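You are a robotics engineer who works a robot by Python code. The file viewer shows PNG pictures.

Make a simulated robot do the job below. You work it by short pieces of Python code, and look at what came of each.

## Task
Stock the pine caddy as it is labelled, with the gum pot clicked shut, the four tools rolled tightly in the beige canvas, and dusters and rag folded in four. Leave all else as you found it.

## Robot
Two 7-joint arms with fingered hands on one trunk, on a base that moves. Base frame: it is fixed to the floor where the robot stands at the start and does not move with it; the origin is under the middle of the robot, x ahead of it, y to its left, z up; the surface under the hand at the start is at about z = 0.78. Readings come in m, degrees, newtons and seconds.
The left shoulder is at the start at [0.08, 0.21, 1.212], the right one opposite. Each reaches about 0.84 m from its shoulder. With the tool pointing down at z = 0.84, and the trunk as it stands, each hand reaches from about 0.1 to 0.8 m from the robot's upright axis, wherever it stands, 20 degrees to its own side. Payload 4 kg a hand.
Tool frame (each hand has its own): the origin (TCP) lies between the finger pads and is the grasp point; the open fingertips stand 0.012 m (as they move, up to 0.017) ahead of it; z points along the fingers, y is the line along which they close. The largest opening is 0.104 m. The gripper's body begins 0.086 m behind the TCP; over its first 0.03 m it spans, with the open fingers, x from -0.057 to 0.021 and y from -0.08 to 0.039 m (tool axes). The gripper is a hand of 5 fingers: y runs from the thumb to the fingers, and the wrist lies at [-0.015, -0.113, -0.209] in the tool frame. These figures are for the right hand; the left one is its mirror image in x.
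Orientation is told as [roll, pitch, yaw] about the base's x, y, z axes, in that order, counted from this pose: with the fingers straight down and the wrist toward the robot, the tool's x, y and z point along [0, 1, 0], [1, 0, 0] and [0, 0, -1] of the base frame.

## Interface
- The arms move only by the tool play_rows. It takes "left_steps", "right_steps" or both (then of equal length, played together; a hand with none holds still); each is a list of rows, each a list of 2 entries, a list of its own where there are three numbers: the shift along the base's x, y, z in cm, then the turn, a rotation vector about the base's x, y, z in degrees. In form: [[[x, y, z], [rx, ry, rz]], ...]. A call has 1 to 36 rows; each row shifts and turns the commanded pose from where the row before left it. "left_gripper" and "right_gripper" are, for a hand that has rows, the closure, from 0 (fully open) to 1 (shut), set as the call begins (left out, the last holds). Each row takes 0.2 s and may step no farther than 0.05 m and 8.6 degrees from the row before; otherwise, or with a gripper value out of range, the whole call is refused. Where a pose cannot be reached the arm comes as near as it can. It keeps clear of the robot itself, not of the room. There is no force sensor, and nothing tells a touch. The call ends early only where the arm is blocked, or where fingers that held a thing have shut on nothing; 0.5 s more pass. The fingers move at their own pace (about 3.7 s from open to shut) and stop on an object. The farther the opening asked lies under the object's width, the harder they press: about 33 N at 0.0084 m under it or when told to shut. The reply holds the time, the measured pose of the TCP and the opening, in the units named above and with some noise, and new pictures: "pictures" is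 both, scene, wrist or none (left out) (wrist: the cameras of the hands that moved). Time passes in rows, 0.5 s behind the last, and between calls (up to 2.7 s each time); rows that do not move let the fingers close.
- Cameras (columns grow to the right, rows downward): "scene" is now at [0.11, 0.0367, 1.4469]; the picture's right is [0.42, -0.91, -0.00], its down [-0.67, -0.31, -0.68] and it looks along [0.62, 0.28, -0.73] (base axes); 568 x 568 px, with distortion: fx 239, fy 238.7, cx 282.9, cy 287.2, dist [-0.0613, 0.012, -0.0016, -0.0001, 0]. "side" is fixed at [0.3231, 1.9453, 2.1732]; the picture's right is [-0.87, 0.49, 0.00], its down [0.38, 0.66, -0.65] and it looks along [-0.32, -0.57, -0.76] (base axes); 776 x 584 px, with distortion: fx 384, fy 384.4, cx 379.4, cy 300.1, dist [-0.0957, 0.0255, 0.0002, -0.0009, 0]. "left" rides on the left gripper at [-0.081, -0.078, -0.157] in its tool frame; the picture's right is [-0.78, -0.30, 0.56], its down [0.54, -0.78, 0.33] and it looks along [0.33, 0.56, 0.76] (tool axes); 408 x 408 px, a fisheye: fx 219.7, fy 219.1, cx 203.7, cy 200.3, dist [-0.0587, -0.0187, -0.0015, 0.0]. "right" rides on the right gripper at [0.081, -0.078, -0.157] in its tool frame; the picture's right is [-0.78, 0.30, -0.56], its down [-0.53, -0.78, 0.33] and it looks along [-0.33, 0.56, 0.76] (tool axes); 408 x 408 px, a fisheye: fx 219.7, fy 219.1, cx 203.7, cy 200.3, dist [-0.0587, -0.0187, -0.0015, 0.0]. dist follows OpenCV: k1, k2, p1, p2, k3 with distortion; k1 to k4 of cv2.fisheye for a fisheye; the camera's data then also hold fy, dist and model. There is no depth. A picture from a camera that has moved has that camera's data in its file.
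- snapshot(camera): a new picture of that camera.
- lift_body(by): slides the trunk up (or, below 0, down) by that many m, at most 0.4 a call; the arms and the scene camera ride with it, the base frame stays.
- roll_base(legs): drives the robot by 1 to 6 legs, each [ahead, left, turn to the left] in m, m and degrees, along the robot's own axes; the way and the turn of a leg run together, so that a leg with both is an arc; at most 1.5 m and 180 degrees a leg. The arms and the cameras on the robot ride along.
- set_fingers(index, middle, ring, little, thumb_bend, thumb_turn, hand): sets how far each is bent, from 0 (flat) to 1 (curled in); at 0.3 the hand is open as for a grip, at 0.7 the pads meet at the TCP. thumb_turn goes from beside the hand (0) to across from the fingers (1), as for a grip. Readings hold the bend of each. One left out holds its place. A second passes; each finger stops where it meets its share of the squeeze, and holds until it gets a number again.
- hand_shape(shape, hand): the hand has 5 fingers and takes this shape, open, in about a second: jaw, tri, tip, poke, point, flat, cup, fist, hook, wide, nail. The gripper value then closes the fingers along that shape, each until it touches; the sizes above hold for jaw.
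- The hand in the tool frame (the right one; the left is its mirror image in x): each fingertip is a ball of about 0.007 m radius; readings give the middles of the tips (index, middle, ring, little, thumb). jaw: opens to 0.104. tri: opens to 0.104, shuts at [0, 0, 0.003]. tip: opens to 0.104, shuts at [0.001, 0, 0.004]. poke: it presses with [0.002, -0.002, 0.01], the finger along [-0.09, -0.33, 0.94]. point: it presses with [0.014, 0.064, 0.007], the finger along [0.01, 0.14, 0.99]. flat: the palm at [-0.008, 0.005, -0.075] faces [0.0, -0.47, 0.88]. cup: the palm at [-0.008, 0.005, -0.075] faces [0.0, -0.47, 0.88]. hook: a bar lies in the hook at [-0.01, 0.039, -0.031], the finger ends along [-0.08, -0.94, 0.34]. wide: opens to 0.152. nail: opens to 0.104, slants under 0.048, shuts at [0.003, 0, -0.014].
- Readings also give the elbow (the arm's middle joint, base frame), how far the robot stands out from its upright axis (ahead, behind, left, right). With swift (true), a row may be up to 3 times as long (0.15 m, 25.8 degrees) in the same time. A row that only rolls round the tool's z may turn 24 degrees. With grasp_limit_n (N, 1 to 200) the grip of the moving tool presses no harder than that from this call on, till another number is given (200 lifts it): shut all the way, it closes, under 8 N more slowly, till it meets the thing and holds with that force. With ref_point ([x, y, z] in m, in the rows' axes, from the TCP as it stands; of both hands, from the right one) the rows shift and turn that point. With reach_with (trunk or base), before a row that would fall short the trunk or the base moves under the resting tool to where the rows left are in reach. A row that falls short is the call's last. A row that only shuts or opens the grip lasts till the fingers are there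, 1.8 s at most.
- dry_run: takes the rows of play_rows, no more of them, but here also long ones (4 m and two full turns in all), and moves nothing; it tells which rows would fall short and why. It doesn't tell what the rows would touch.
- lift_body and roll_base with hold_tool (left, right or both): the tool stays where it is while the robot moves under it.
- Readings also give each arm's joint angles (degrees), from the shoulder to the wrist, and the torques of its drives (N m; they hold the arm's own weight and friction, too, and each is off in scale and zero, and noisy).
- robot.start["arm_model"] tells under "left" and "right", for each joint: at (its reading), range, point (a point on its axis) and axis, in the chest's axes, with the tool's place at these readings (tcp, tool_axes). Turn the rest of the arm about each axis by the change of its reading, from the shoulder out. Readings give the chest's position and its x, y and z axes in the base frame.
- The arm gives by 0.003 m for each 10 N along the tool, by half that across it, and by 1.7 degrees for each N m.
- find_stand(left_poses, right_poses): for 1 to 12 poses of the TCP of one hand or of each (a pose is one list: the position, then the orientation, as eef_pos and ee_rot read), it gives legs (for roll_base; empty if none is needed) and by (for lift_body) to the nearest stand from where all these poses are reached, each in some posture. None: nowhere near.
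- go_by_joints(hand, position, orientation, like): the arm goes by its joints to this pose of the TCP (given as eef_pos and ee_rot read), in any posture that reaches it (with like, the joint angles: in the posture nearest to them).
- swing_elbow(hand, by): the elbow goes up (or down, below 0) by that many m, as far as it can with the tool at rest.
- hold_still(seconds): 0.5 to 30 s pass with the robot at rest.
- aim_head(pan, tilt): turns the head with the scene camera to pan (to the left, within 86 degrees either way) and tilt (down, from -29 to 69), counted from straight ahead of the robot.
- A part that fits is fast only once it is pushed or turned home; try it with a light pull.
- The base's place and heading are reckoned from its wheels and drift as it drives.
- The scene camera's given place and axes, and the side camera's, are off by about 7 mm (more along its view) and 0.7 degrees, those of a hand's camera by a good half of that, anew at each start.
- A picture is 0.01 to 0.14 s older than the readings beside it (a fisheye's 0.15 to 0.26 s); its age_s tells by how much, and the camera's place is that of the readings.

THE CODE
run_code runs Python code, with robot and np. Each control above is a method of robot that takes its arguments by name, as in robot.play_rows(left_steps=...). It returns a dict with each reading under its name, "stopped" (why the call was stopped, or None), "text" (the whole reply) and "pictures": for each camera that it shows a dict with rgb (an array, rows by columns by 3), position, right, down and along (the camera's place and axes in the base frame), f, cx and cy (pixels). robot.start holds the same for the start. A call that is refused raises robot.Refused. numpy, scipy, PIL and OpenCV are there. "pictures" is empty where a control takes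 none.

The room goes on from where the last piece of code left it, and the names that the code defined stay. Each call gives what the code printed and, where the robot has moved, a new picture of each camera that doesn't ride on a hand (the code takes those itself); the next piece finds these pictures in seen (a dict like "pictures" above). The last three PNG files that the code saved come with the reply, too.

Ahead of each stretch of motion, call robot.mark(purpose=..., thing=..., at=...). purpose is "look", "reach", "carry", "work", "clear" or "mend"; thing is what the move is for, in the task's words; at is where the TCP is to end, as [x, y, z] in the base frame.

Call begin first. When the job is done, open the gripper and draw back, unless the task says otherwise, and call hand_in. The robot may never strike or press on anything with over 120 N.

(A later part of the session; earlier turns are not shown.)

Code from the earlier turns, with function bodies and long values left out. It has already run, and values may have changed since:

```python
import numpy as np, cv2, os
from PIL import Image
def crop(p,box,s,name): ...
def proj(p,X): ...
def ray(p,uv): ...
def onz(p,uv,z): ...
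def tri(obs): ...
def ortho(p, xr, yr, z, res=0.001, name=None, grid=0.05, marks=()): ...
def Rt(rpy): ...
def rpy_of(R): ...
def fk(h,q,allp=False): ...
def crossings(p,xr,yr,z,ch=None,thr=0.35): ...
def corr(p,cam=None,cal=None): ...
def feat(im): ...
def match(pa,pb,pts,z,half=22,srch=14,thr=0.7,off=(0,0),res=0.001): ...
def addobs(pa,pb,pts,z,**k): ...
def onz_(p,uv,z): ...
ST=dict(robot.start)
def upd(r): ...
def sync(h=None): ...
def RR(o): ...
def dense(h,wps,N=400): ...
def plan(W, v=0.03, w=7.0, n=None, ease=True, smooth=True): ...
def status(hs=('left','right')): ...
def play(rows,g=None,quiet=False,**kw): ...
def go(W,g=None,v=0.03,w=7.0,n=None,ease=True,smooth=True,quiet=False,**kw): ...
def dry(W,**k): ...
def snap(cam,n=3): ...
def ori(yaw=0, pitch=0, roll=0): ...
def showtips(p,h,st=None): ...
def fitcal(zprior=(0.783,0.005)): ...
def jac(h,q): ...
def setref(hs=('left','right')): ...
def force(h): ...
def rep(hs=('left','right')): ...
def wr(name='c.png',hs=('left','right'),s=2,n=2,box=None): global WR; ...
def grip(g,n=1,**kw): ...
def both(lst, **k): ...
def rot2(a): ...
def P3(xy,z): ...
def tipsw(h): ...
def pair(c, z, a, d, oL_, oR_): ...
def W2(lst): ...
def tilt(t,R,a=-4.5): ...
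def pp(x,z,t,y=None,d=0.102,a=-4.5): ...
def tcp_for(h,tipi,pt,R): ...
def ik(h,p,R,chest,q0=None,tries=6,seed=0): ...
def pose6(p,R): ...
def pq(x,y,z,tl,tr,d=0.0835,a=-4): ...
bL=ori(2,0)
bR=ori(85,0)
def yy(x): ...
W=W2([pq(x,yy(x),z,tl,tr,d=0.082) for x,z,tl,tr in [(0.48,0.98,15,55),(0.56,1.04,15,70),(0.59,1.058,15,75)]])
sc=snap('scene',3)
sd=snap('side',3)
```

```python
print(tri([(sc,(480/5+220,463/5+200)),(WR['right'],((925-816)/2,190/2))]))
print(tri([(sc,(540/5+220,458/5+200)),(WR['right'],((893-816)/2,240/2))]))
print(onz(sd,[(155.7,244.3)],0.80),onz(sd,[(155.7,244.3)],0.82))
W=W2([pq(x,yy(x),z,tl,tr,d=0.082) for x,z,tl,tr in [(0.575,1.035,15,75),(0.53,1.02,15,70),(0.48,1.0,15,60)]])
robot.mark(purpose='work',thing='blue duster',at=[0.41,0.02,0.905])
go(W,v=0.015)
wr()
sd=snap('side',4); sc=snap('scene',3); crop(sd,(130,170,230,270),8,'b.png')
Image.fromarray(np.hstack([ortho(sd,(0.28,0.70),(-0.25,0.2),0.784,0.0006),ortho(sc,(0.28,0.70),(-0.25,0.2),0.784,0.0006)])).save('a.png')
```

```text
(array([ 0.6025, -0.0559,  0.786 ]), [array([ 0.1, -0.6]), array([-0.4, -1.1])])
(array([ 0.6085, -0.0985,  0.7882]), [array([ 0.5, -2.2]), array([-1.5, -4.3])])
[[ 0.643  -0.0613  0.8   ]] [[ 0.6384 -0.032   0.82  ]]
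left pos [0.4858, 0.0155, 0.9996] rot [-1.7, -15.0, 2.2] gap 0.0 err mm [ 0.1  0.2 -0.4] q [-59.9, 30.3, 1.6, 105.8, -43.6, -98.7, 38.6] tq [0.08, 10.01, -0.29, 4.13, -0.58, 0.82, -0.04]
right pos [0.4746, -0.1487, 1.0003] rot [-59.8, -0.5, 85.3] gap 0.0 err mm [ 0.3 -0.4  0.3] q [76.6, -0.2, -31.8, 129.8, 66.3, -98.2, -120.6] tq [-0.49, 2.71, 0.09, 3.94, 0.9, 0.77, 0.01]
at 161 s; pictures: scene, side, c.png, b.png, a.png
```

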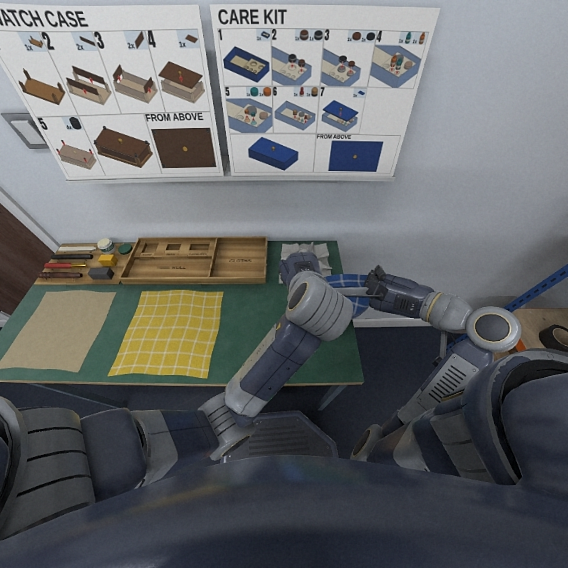

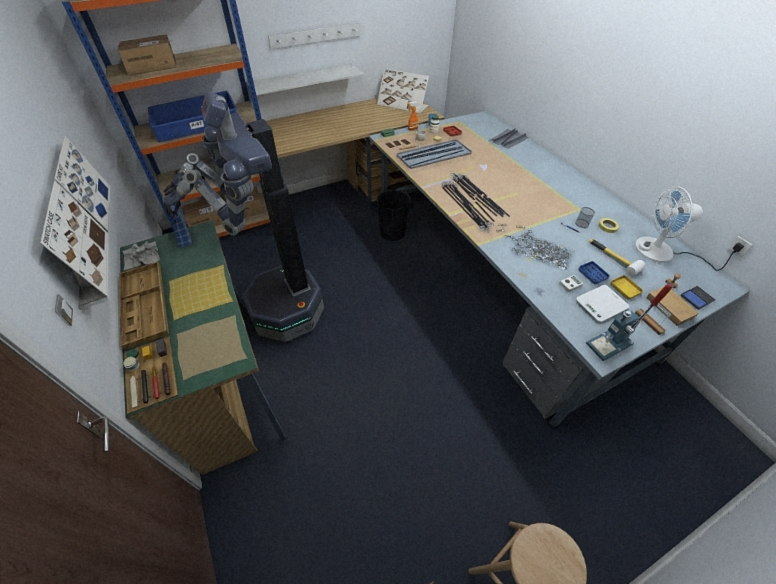

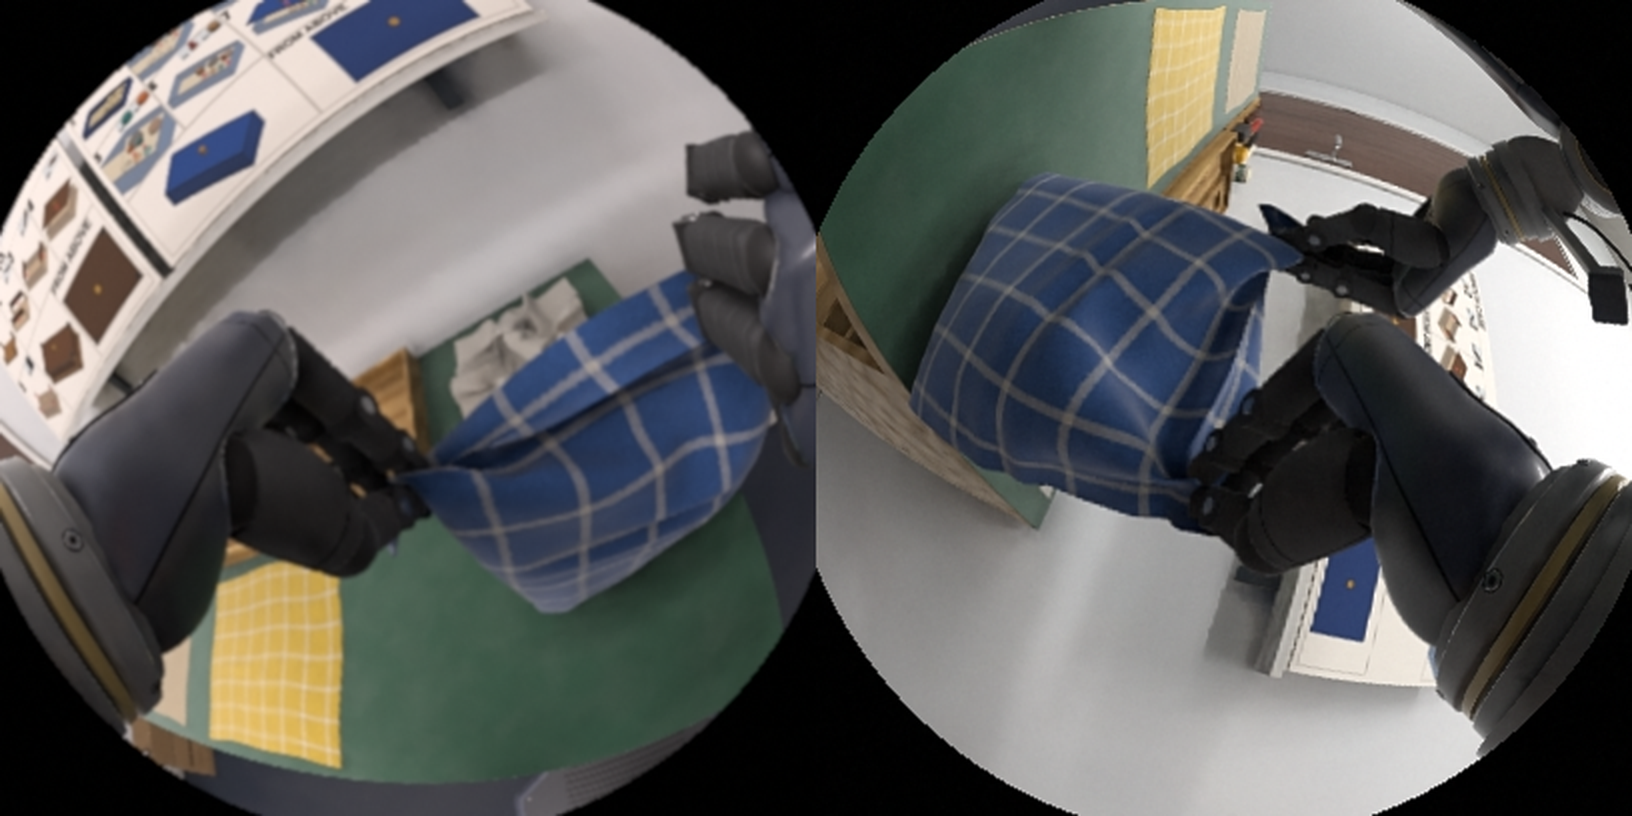

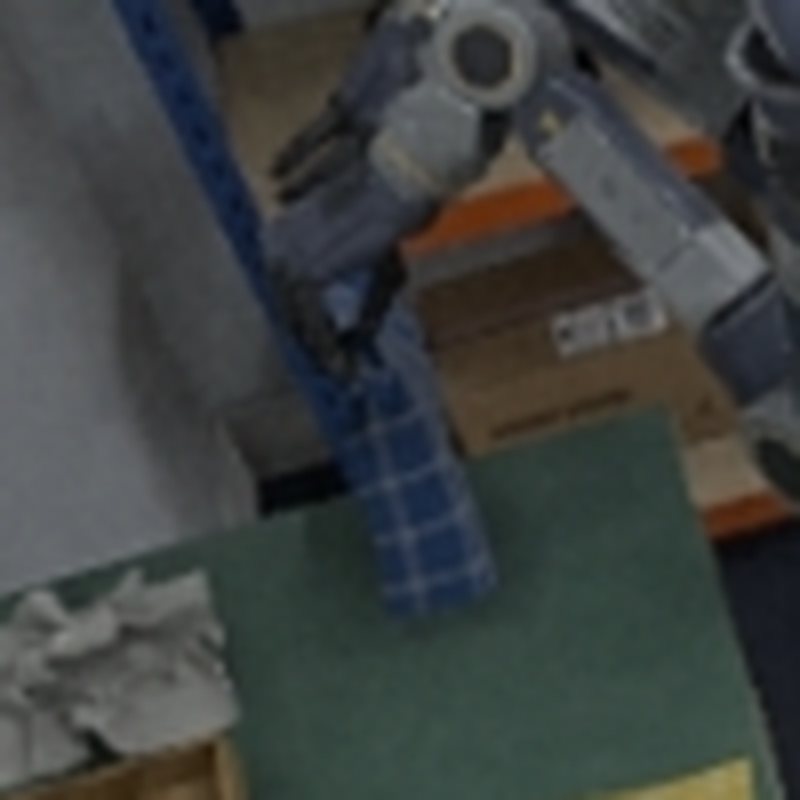

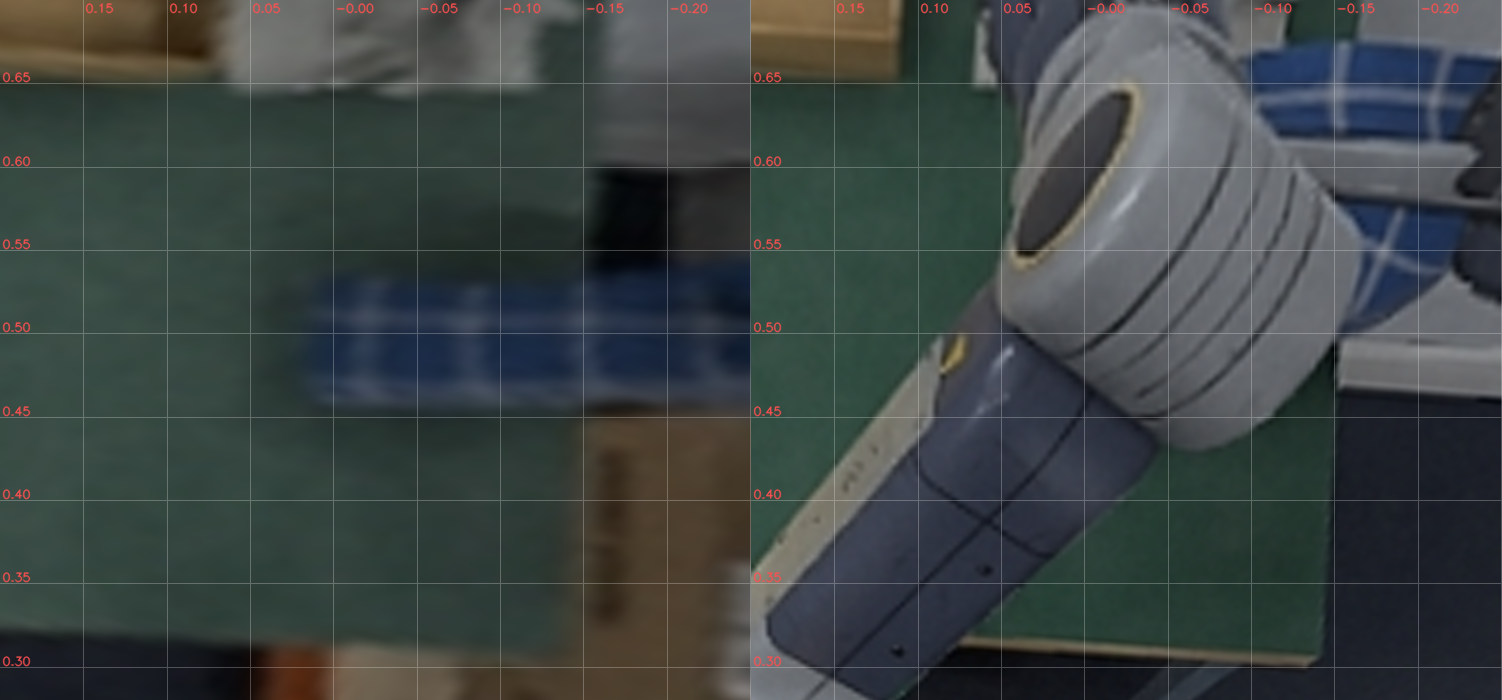

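```python
bL=ori(-12,0); bR=ori(75,0)
W=W2([pq(x,yy(x),z,tl,tr,d=0.082) for x,z,tl,tr in [(0.45,0.965,12,50),(0.415,0.925,10,42),(0.395,0.885,8,32)]])
dry(W)
go(W,v=0.012)
wr()
sd=snap('side',5); sc=snap('scene',3); crop(sd,(140,190,230,280),9,'b.png')
Image.fromarray(np.hstack([ortho(sd,(0.28,0.70),(-0.25,0.2),0.784,0.0006),ortho(sc,(0.28,0.70),(-0.25,0.2),0.784,0.0006)])).save('a.png')
```

```text
every row is in reach
left fingertips at the last pose, as now bent (base frame): [[0.401, 0.014, 0.881], [0.402, 0.032, 0.882], [0.407, 0.049, 0.885], [0.41, 0.062, 0.898], [0.392, 0.024, 0.883]]
right fingertips at the last pose, as now bent (base frame): [[0.386, -0.142, 0.88], [0.4, -0.148, 0.888], [0.412, -0.149, 0.899], [0.419, -0.151, 0.918], [0.387, -0.156, 0.883]]
left pos [0.401, 0.0216, 0.8851] rot [1.1, -7.9, -11.9] gap 0.0 err mm [0.3 0.6 0.1] q [-63.6, 8.3, -1.8, 111.4, -34.9, -89.6, 43.5] tq [-0.48, 6.56, 0.02, 5.56, -0.71, 0.61, 0.04]
right pos [0.39, -0.1423, 0.8852] rot [-31.3, -5.6, 76.6] gap 0.0 err mm [0.7 0.3 0.2] q [79.4, -14.9, -24.5, 126.5, 49.9, -113.3, -120.0] tq [-0.26, 0.52, -0.83, 4.79, 0.85, 0.24, -0.04]
at 164 s; pictures: scene, side, c.png, b.png, a.png
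```

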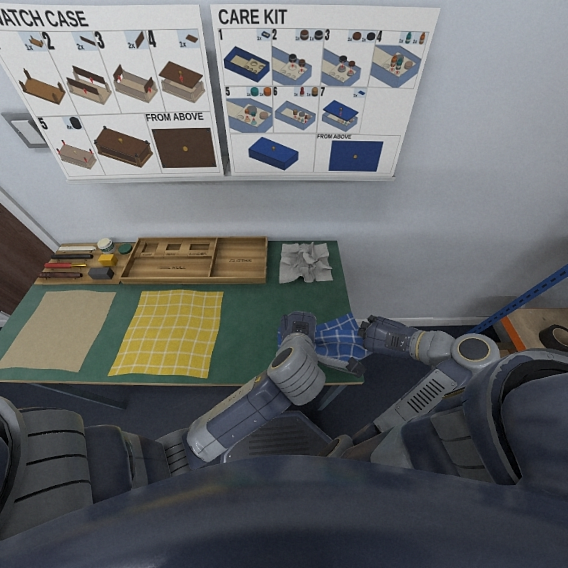

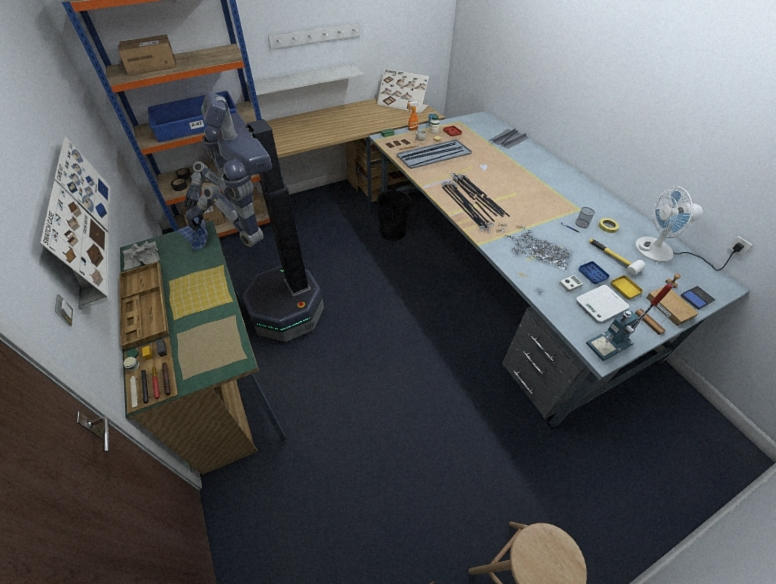

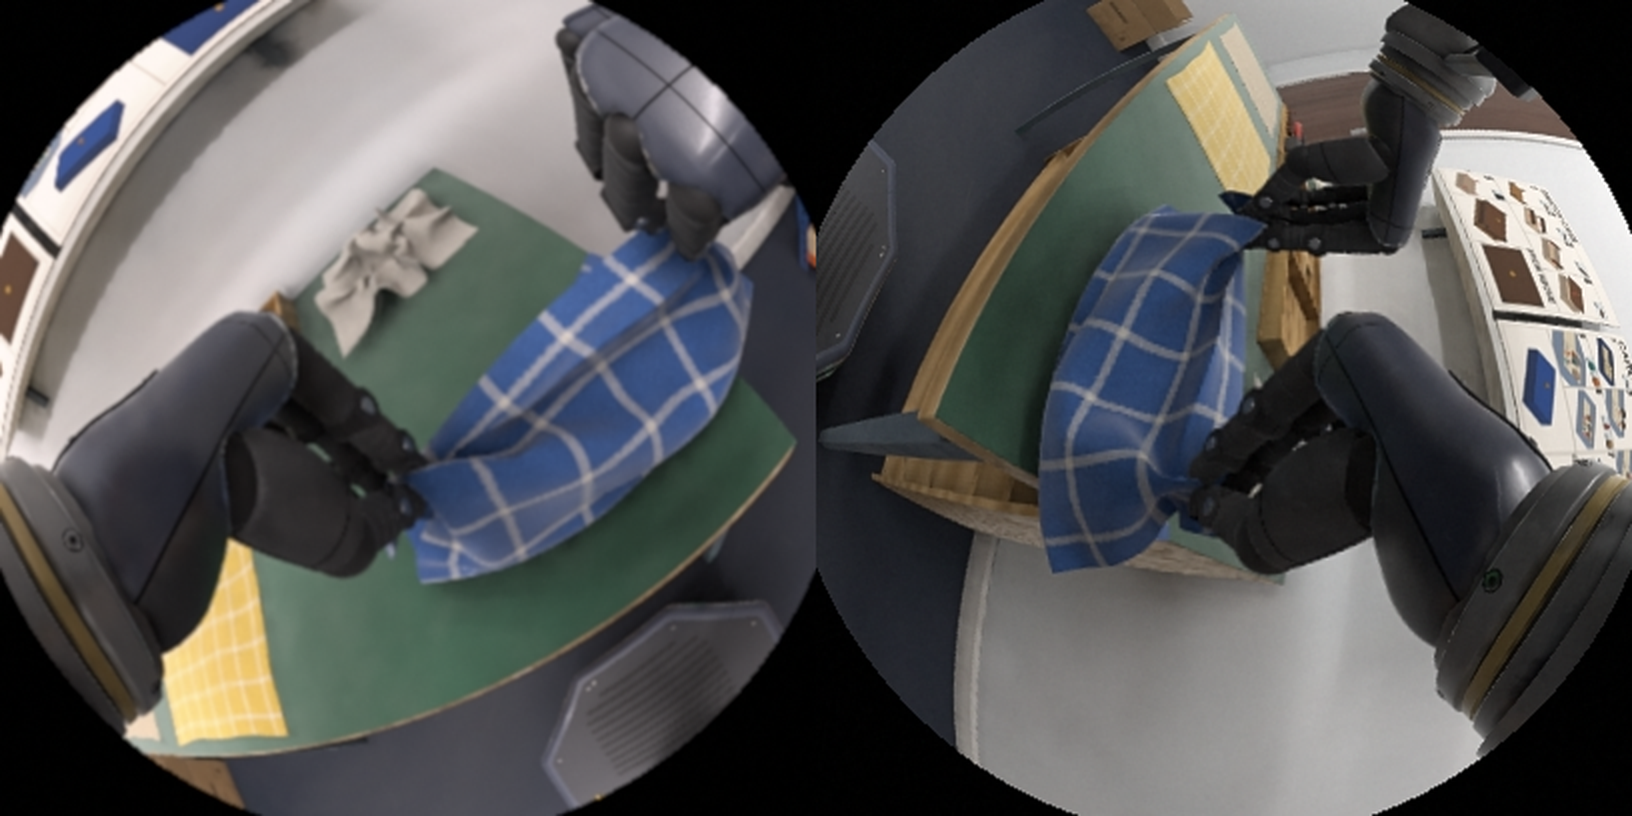

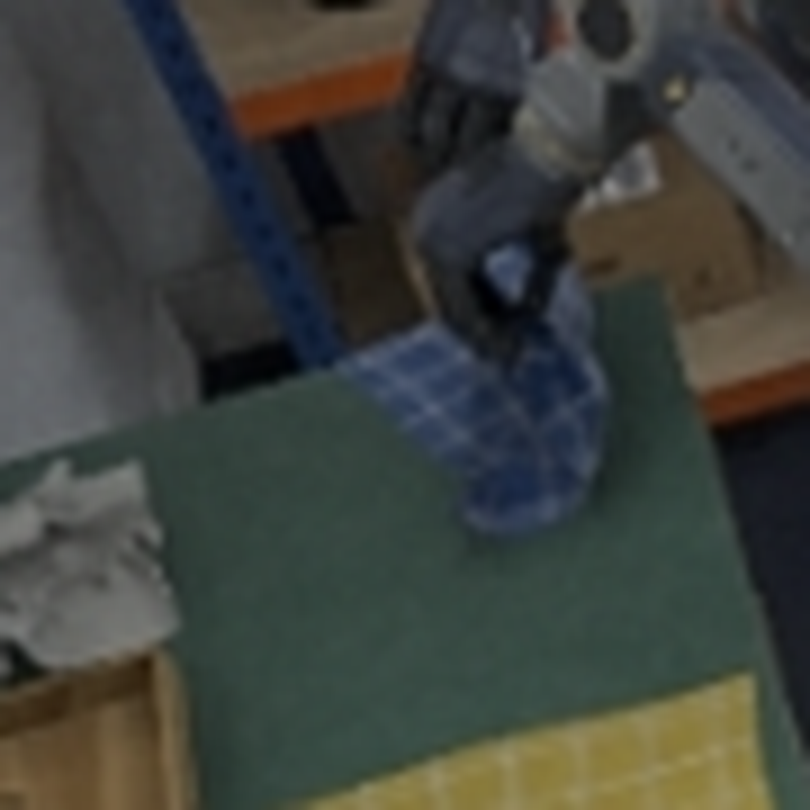

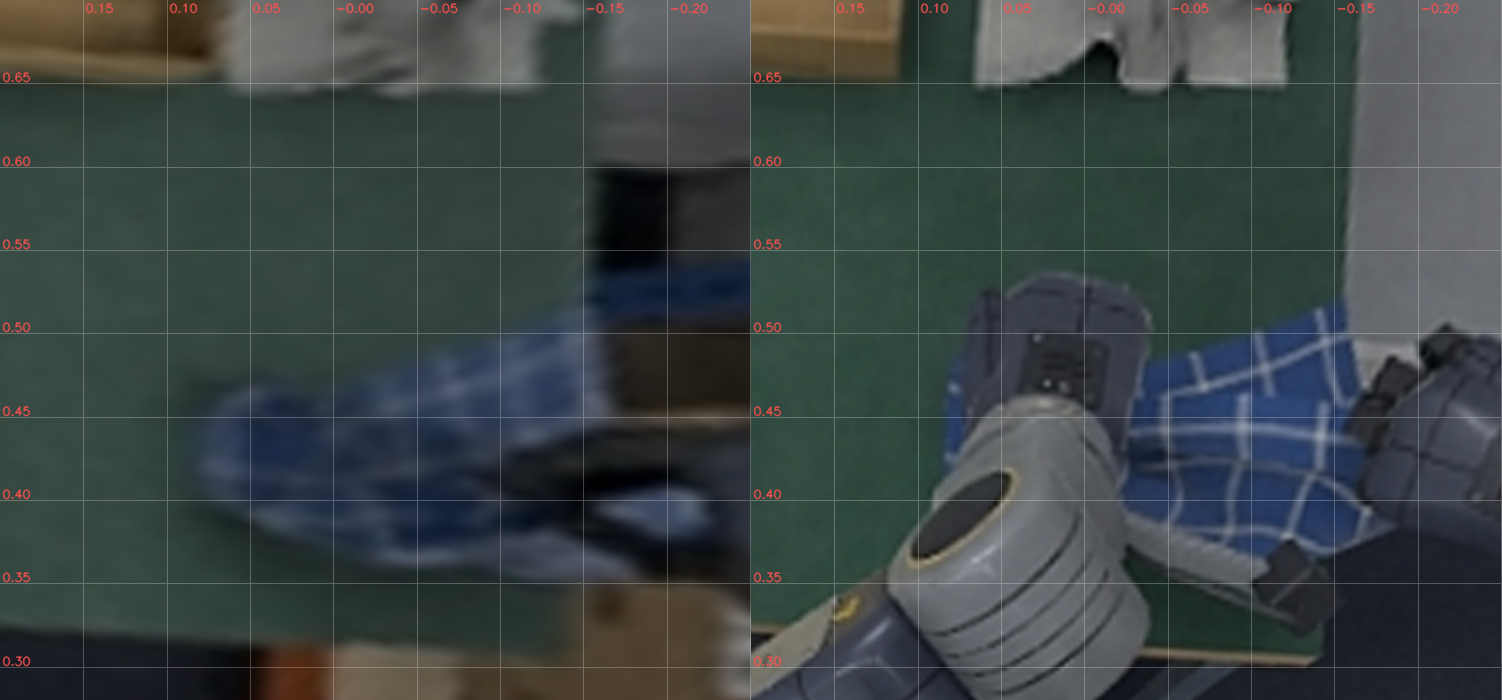

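```python
def yy(x): return -0.025+(0.575-x)*0.068
bL=ori(-8,0); bR=ori(70,0)
W=W2([pq(0.45,-0.05,0.96,12,45,d=0.082),pq(0.54,-0.03,1.04,18,60,d=0.082),pq(0.605,yy(0.605),1.05,25,65,d=0.082)])
dry(W)
robot.mark(purpose='mend',thing='blue duster',at=[0.38,0.07,0.80])
go(W,v=0.025,quiet=True)
W=W2([pq(x,yy(x),z,tl,tr,d=0.082) for x,z,tl,tr in [(0.595,1.01,25,65),(0.555,0.96,25,60),(0.50,0.90,25,52),(0.44,0.845,25,42),(0.39,0.812,25,35)]])
dry(W)
go(W,v=0.018)
wr()
sd=snap('side',5); sc=snap('scene',3); crop(sd,(140,190,230,280),9,'b.png')
Image.fromarray(np.hstack([ortho(sd,(0.28,0.70),(-0.25,0.2),0.784,0.0006),ortho(sc,(0.28,0.70),(-0.25,0.2),0.784,0.0006)])).save('a.png')
```

```text
every row is in reach
left fingertips at the last pose, as now bent (base frame): [[0.613, 0.048, 1.048], [0.612, 0.066, 1.047], [0.615, 0.083, 1.051], [0.614, 0.097, 1.063], [0.603, 0.057, 1.045]]
right fingertips at the last pose, as now bent (base frame): [[0.6, -0.108, 1.044], [0.607, -0.115, 1.058], [0.611, -0.117, 1.074], [0.606, -0.119, 1.093], [0.598, -0.122, 1.047]]
every row is in reach
left fingertips at the last pose, as now bent (base frame): [[0.398, 0.063, 0.808], [0.397, 0.081, 0.809], [0.4, 0.097, 0.813], [0.398, 0.111, 0.825], [0.388, 0.072, 0.807]]
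right fingertips at the last pose, as now bent (base frame): [[0.382, -0.093, 0.806], [0.394, -0.101, 0.815], [0.406, -0.103, 0.827], [0.412, -0.106, 0.846], [0.381, -0.107, 0.809]]
left pos [0.3966, 0.0696, 0.812] rot [1.5, -25.1, -8.3] gap 0.0 err mm [0.9 0.2 0. ] q [-61.3, -13.2, -10.1, 104.9, -61.1, -68.0, 73.8] tq [0.32, 2.59, 0.35, 6.2, -0.88, 0.39, -0.01]
right pos [0.3851, -0.094, 0.8125] rot [-33.7, -9.0, 72.8] gap 0.0 err mm [0.8 0.2 0.5] q [70.8, -32.9, -14.7, 119.2, 47.3, -95.0, -138.4] tq [0.09, -2.29, -1.57, 5.11, 1.06, -0.24, -0.03]
at 174 s; pictures: scene, side, c.png, b.png, a.png
```

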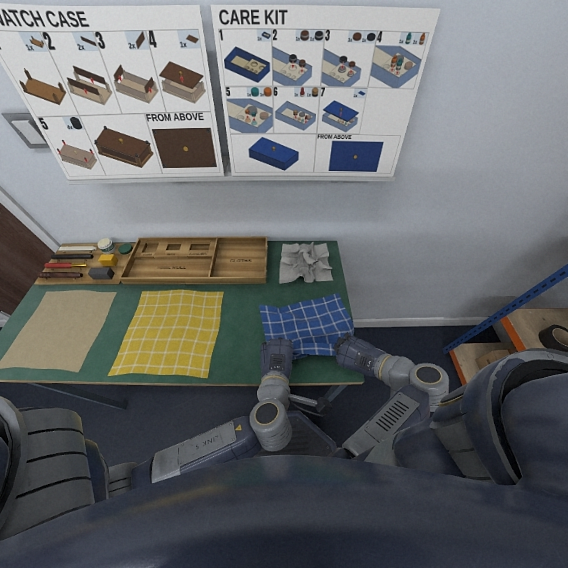

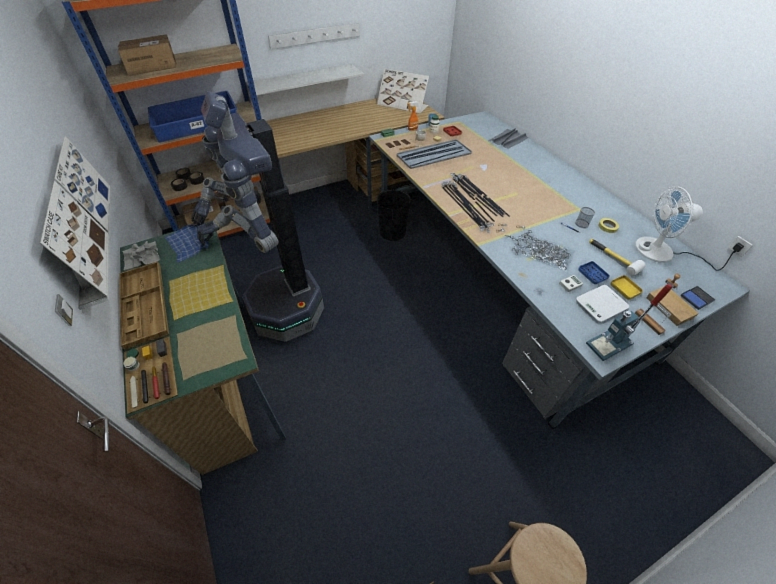

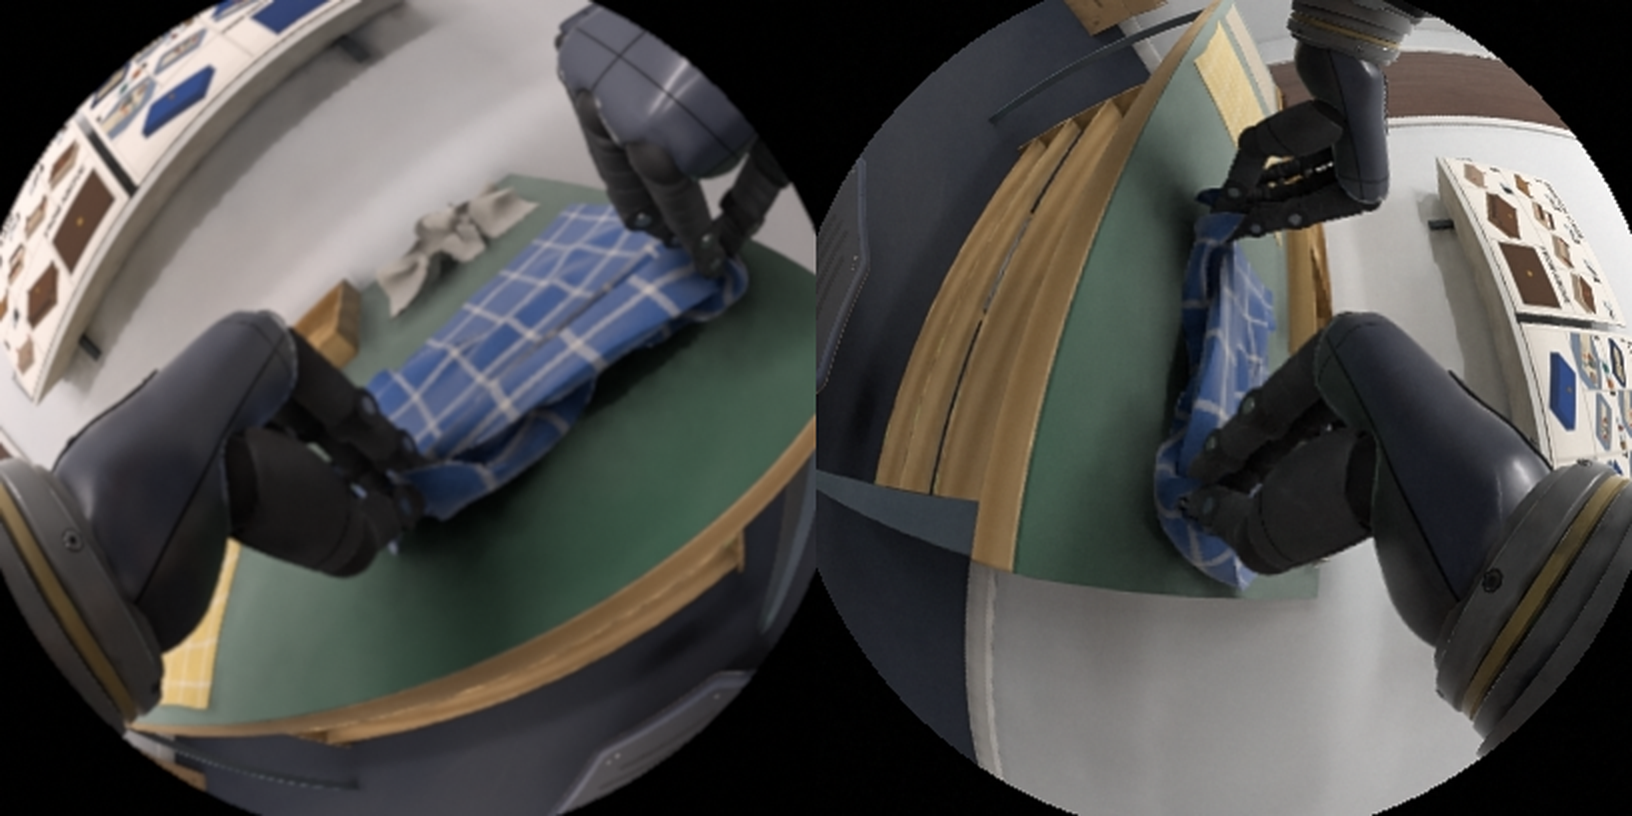

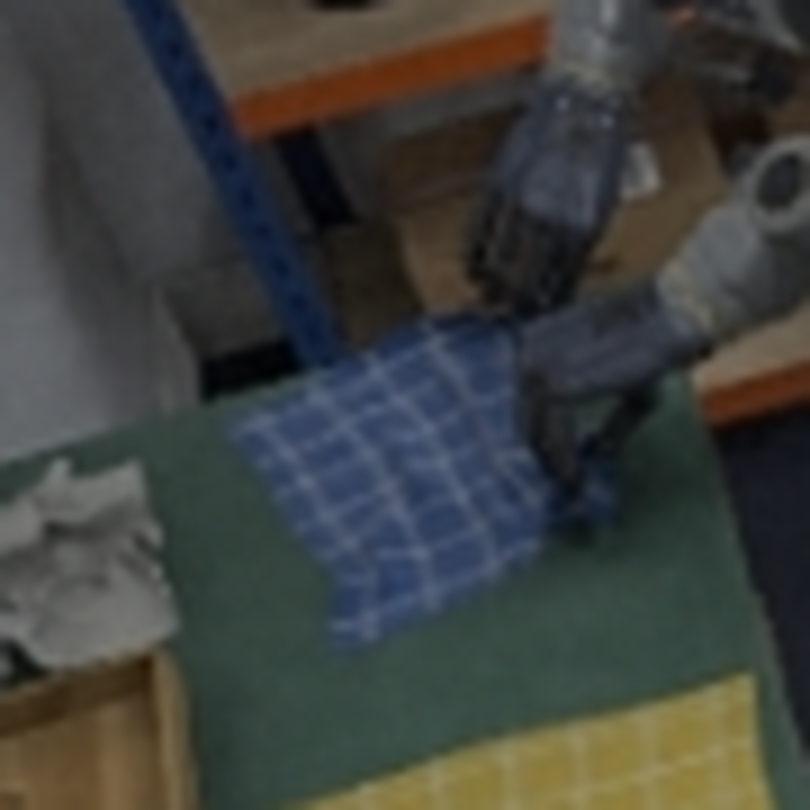

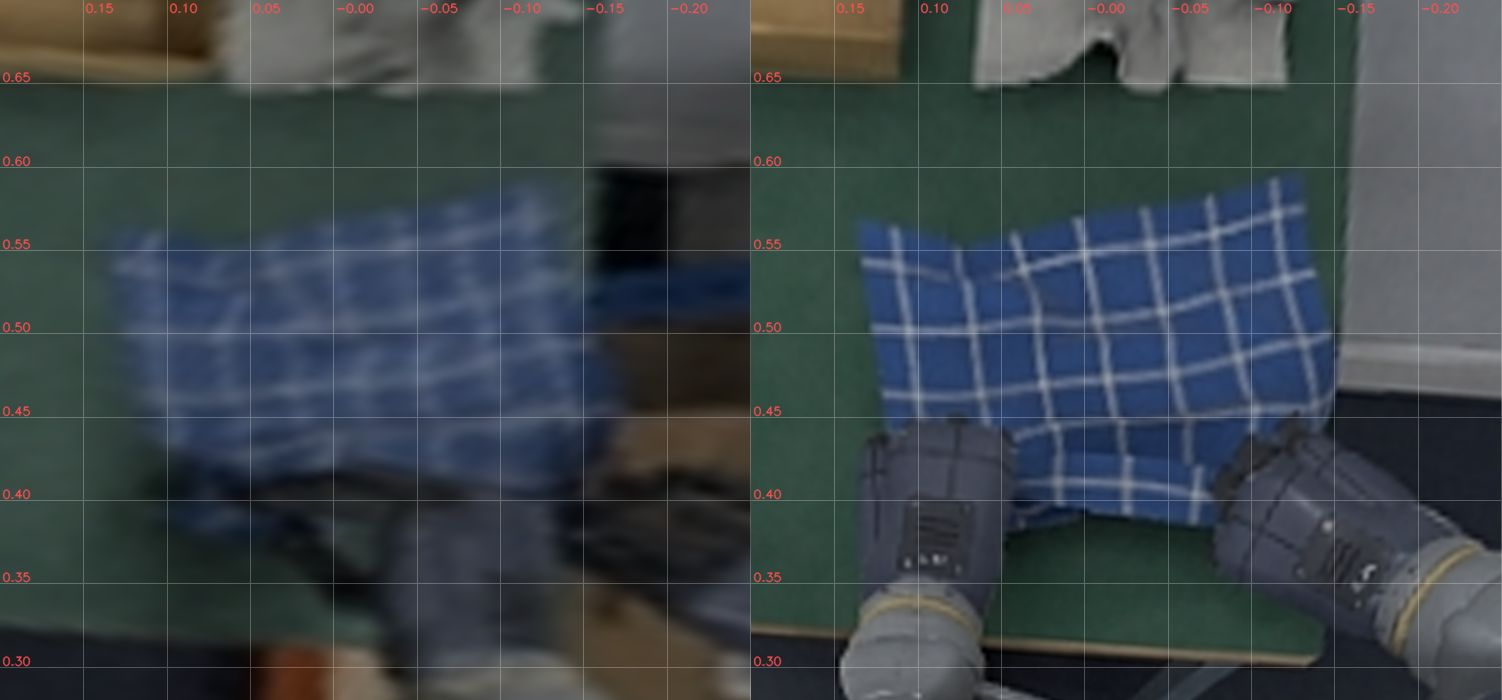

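```python
W={'left':[(np.array([0.365,0.072,0.806]),ori(-8,25))],'right':[(np.array([0.345,-0.090,0.806]),tilt(20,ori(60)))]}
dry(W)
go(W,v=0.01)
robot.mark(purpose='clear',thing='blue duster',at=[0.36,0.10,0.87])
go({'left':[(np.array([0.362,0.074,0.815]),ori(-8,20))],'right':[(np.array([0.343,-0.092,0.811]),tilt(15,ori(58)))]},g={'left':0.55,'right':0.55},n=8,quiet=True)
W={'left':[(np.array([0.36,0.085,0.85]),ori(-8,8)),(np.array([0.38,0.14,0.88]),ori(-8,0))],'right':[(np.array([0.345,-0.10,0.85]),ori(45,5)),(np.array([0.38,-0.15,0.88]),ori(20,0))]}
dry(W); go(W,v=0.02)
wr(n=3)
sc=snap('scene',3)
Image.fromarray(np.hstack([ortho(WR['left'],(0.28,0.62),(-0.18,0.17),0.785,0.0006),ortho(WR['right'],(0.28,0.62),(-0.18,0.17),0.785,0.0006),ortho(sc,(0.28,0.62),(-0.18,0.17),0.785,0.0006)])).save('a.png')
```

```text
every row is in reach
left fingertips at the last pose, as now bent (base frame): [[0.367, 0.065, 0.803], [0.367, 0.083, 0.802], [0.369, 0.1, 0.806], [0.368, 0.114, 0.818], [0.357, 0.075, 0.801]]
right fingertips at the last pose, as now bent (base frame): [[0.341, -0.088, 0.801], [0.354, -0.098, 0.806], [0.368, -0.103, 0.815], [0.377, -0.109, 0.831], [0.339, -0.102, 0.803]]
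left pos [0.3656, 0.0725, 0.8063] rot [0.1, -25.0, -8.2] gap 0.0 err mm [0.6 0.5 0.3] q [-66.1, -16.3, -11.7, 105.9, -63.7, -71.5, 79.8] tq [0.0, 1.6, 0.46, 6.46, -0.9, 0.14, -0.06]
right pos [0.3459, -0.0898, 0.8062] rot [-18.2, -8.6, 61.4] gap 0.0 err mm [0.9 0.2 0.2] q [71.6, -35.9, -13.6, 123.5, 40.0, -97.9, -123.6] tq [-0.13, -2.61, -1.48, 4.72, 0.99, -0.14, -0.04]
every row is in reach
left fingertips at the last pose, as now bent (base frame): [[0.409, 0.13, 0.876], [0.412, 0.147, 0.876], [0.415, 0.163, 0.88], [0.419, 0.179, 0.892], [0.349, 0.145, 0.877]]
right fingertips at the last pose, as now bent (base frame): [[0.407, -0.134, 0.877], [0.414, -0.15, 0.877], [0.42, -0.166, 0.881], [0.427, -0.179, 0.893], [0.351, -0.161, 0.877]]
left pos [0.3811, 0.1409, 0.8809] rot [0.2, -0.1, -8.0] gap 0.0464 err mm [1.1 0.9 0.9] q [-51.1, -7.7, 1.7, 129.3, -23.3, -91.9, 34.1] tq [-0.6, 2.73, 0.07, 5.16, -0.5, 0.81, 0.03]
right pos [0.3813, -0.1502, 0.8805] rot [0.0, -0.2, 19.9] gap 0.0475 err mm [ 1.3 -0.2  0.5] q [83.3, -19.3, -39.1, 133.6, 22.4, -101.8, -59.2] tq [-0.29, -1.26, -0.63, 5.22, 0.78, 0.46, -0.12]
at 180 s; pictures: scene, side, c.png, a.png
```

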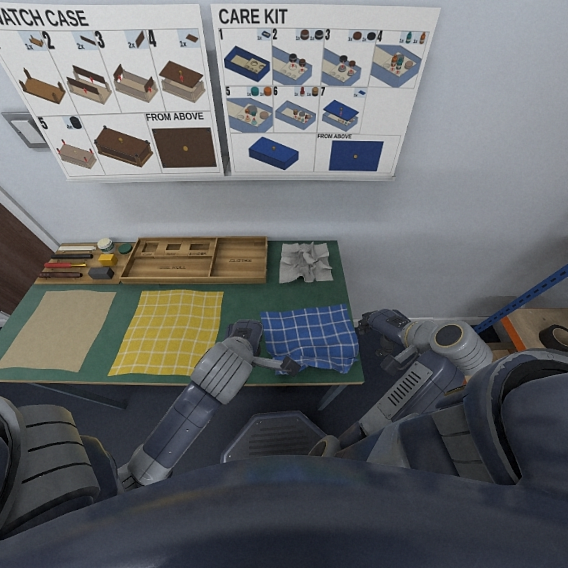

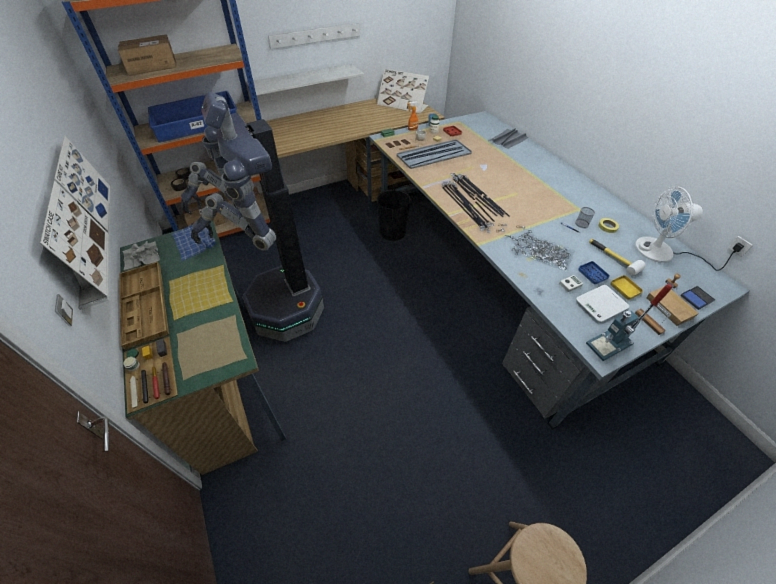

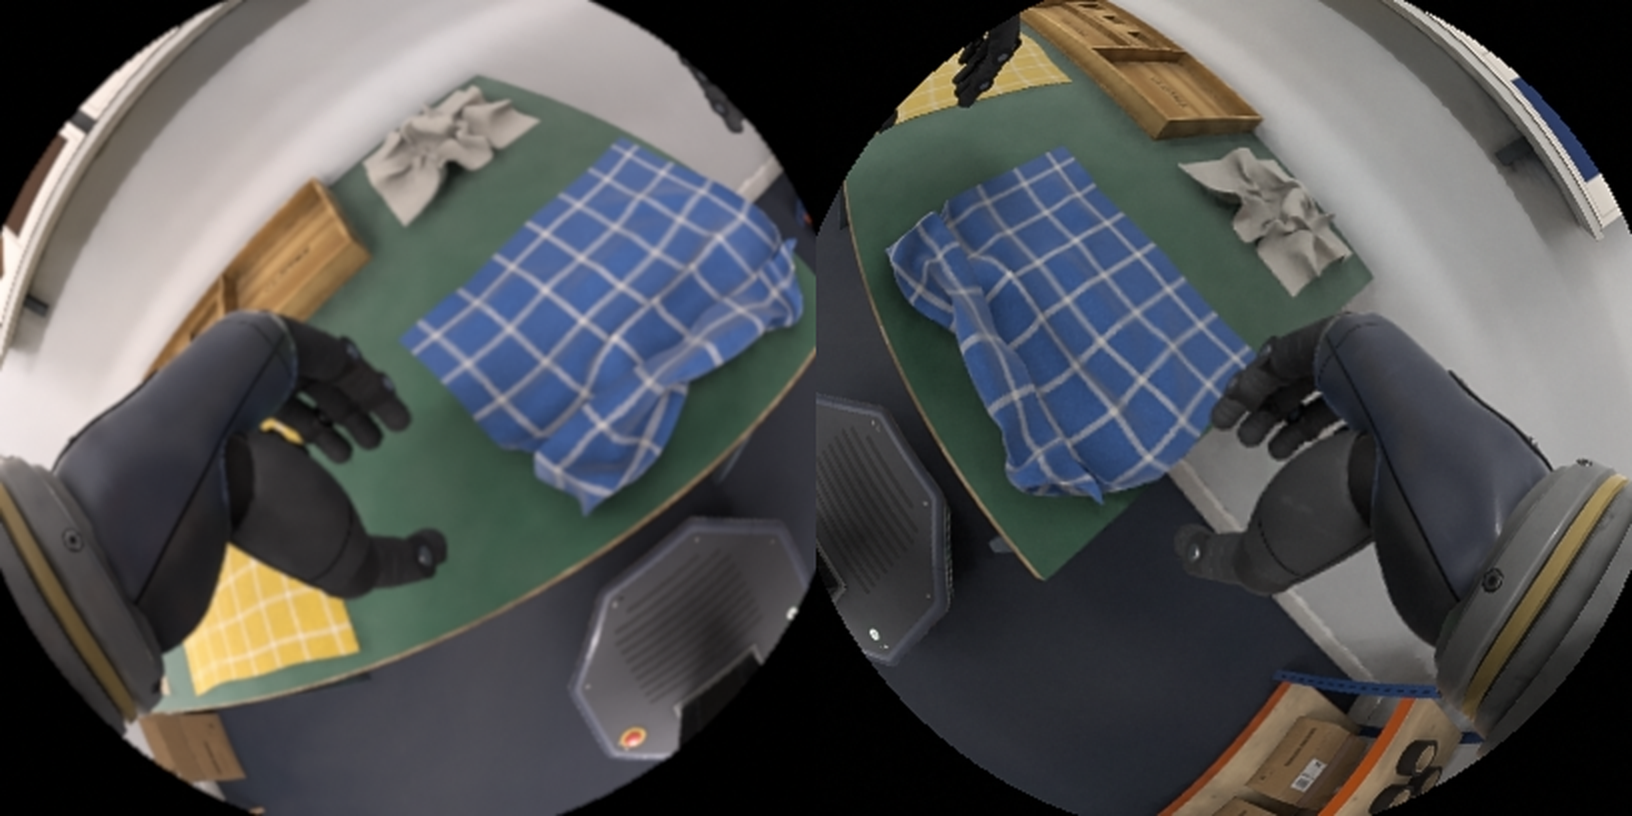

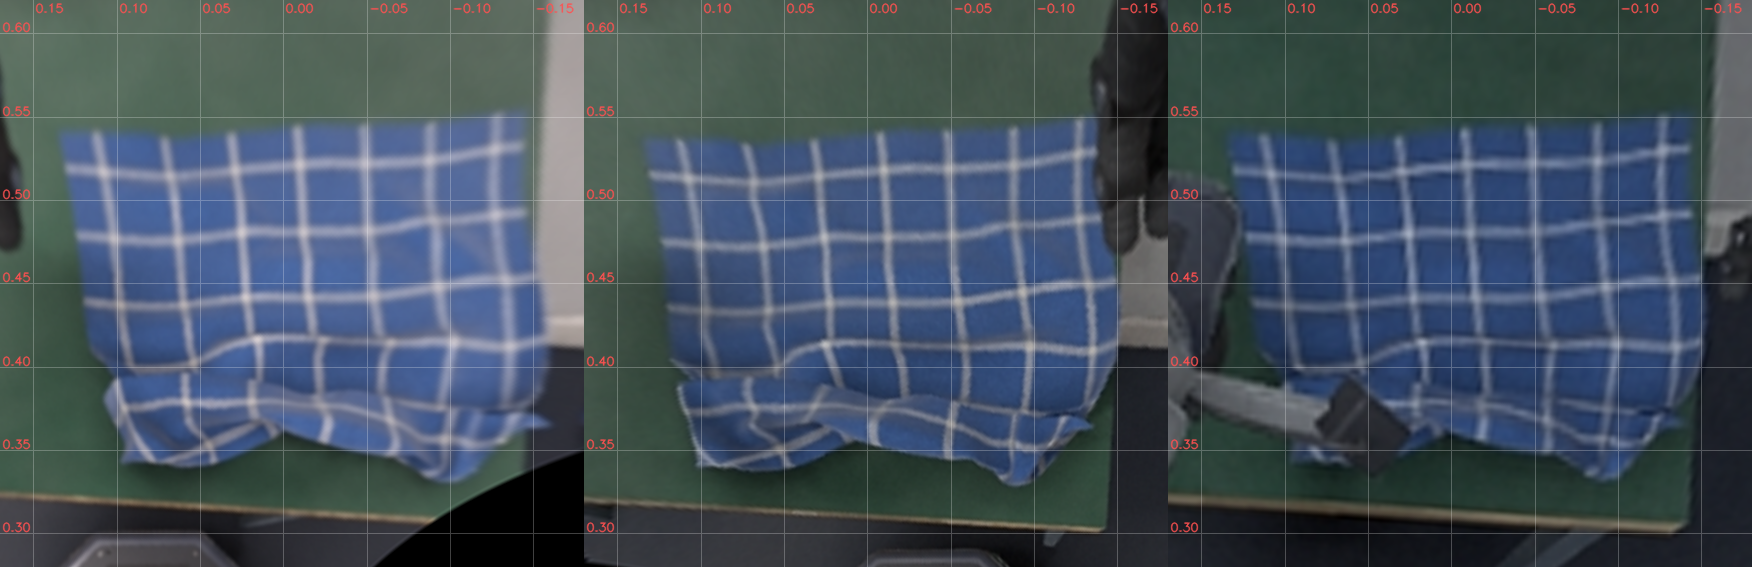

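```python
robot.mark(purpose='mend',thing='blue duster',at=[0.38,0.14,0.88])
r=upd(robot.roll_base(legs=[[-0.13,-0.08,0]],hold_tool='both')); sync(); print(r['stopped'],ST['robot x, y, heading']); status()
oL=ori(-8,-6); oR=ori(8,-6)
def sweep(h,o,pts,i=1): return [(tcp_for(h,i,p,o),o) for p in pts]
L=sweep('left',oL,[(0.425,0.088,0.83),(0.412,0.085,0.7935),(0.37,0.087,0.7925),(0.33,0.089,0.7905),(0.30,0.09,0.7905),(0.285,0.09,0.81)])
Rr=sweep('right',oR,[(0.415,-0.115,0.83),(0.402,-0.112,0.7935),(0.36,-0.111,0.7925),(0.32,-0.11,0.7905),(0.29,-0.11,0.7905),(0.275,-0.11,0.81)])
dry({'left':L,'right':Rr})
go({'left':L[:1],'right':Rr[:1]},v=0.02,quiet=True)
wr('b.png')
mk=list(tipsw('left')[:3])+list(tipsw('right')[:3])
Image.fromarray(np.hstack([ortho(WR['left'],(0.28,0.62),(-0.18,0.17),0.785,0.0005,marks=mk),ortho(WR['right'],(0.28,0.62),(-0.18,0.17),0.785,0.0005,marks=mk)])).save('a.png')
```

```text
None [-0.0618, 0.0178, 0.4]
left pos [0.3798, 0.1381, 0.88] rot [0.2, 0.0, -7.9] gap 0.0464 err mm [0. 0. 0.] q [-32.1, 7.2, 19.8, 115.9, -4.6, -85.5, 2.1] tq [-0.38, 5.35, -0.09, 5.85, -0.06, 0.82, 0.01]
right pos [0.3807, -0.1527, 0.8799] rot [0.0, -0.1, 20.0] gap 0.0475 err mm [0. 0. 0.] q [62.8, 15.1, -67.1, 115.8, 20.8, -83.9, -6.6] tq [0.35, 3.62, 1.12, 5.2, 0.05, 0.74, -0.08]
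every row is in reach
left fingertips at the last pose, as now bent (base frame): [[0.28, 0.073, 0.81], [0.284, 0.09, 0.81], [0.286, 0.106, 0.814], [0.292, 0.121, 0.826], [0.221, 0.087, 0.818]]
right fingertips at the last pose, as now bent (base frame): [[0.272, -0.093, 0.811], [0.274, -0.11, 0.811], [0.278, -0.127, 0.815], [0.283, -0.141, 0.827], [0.212, -0.108, 0.818]]
at 185 s; pictures: scene, side, b.png, a.png
```

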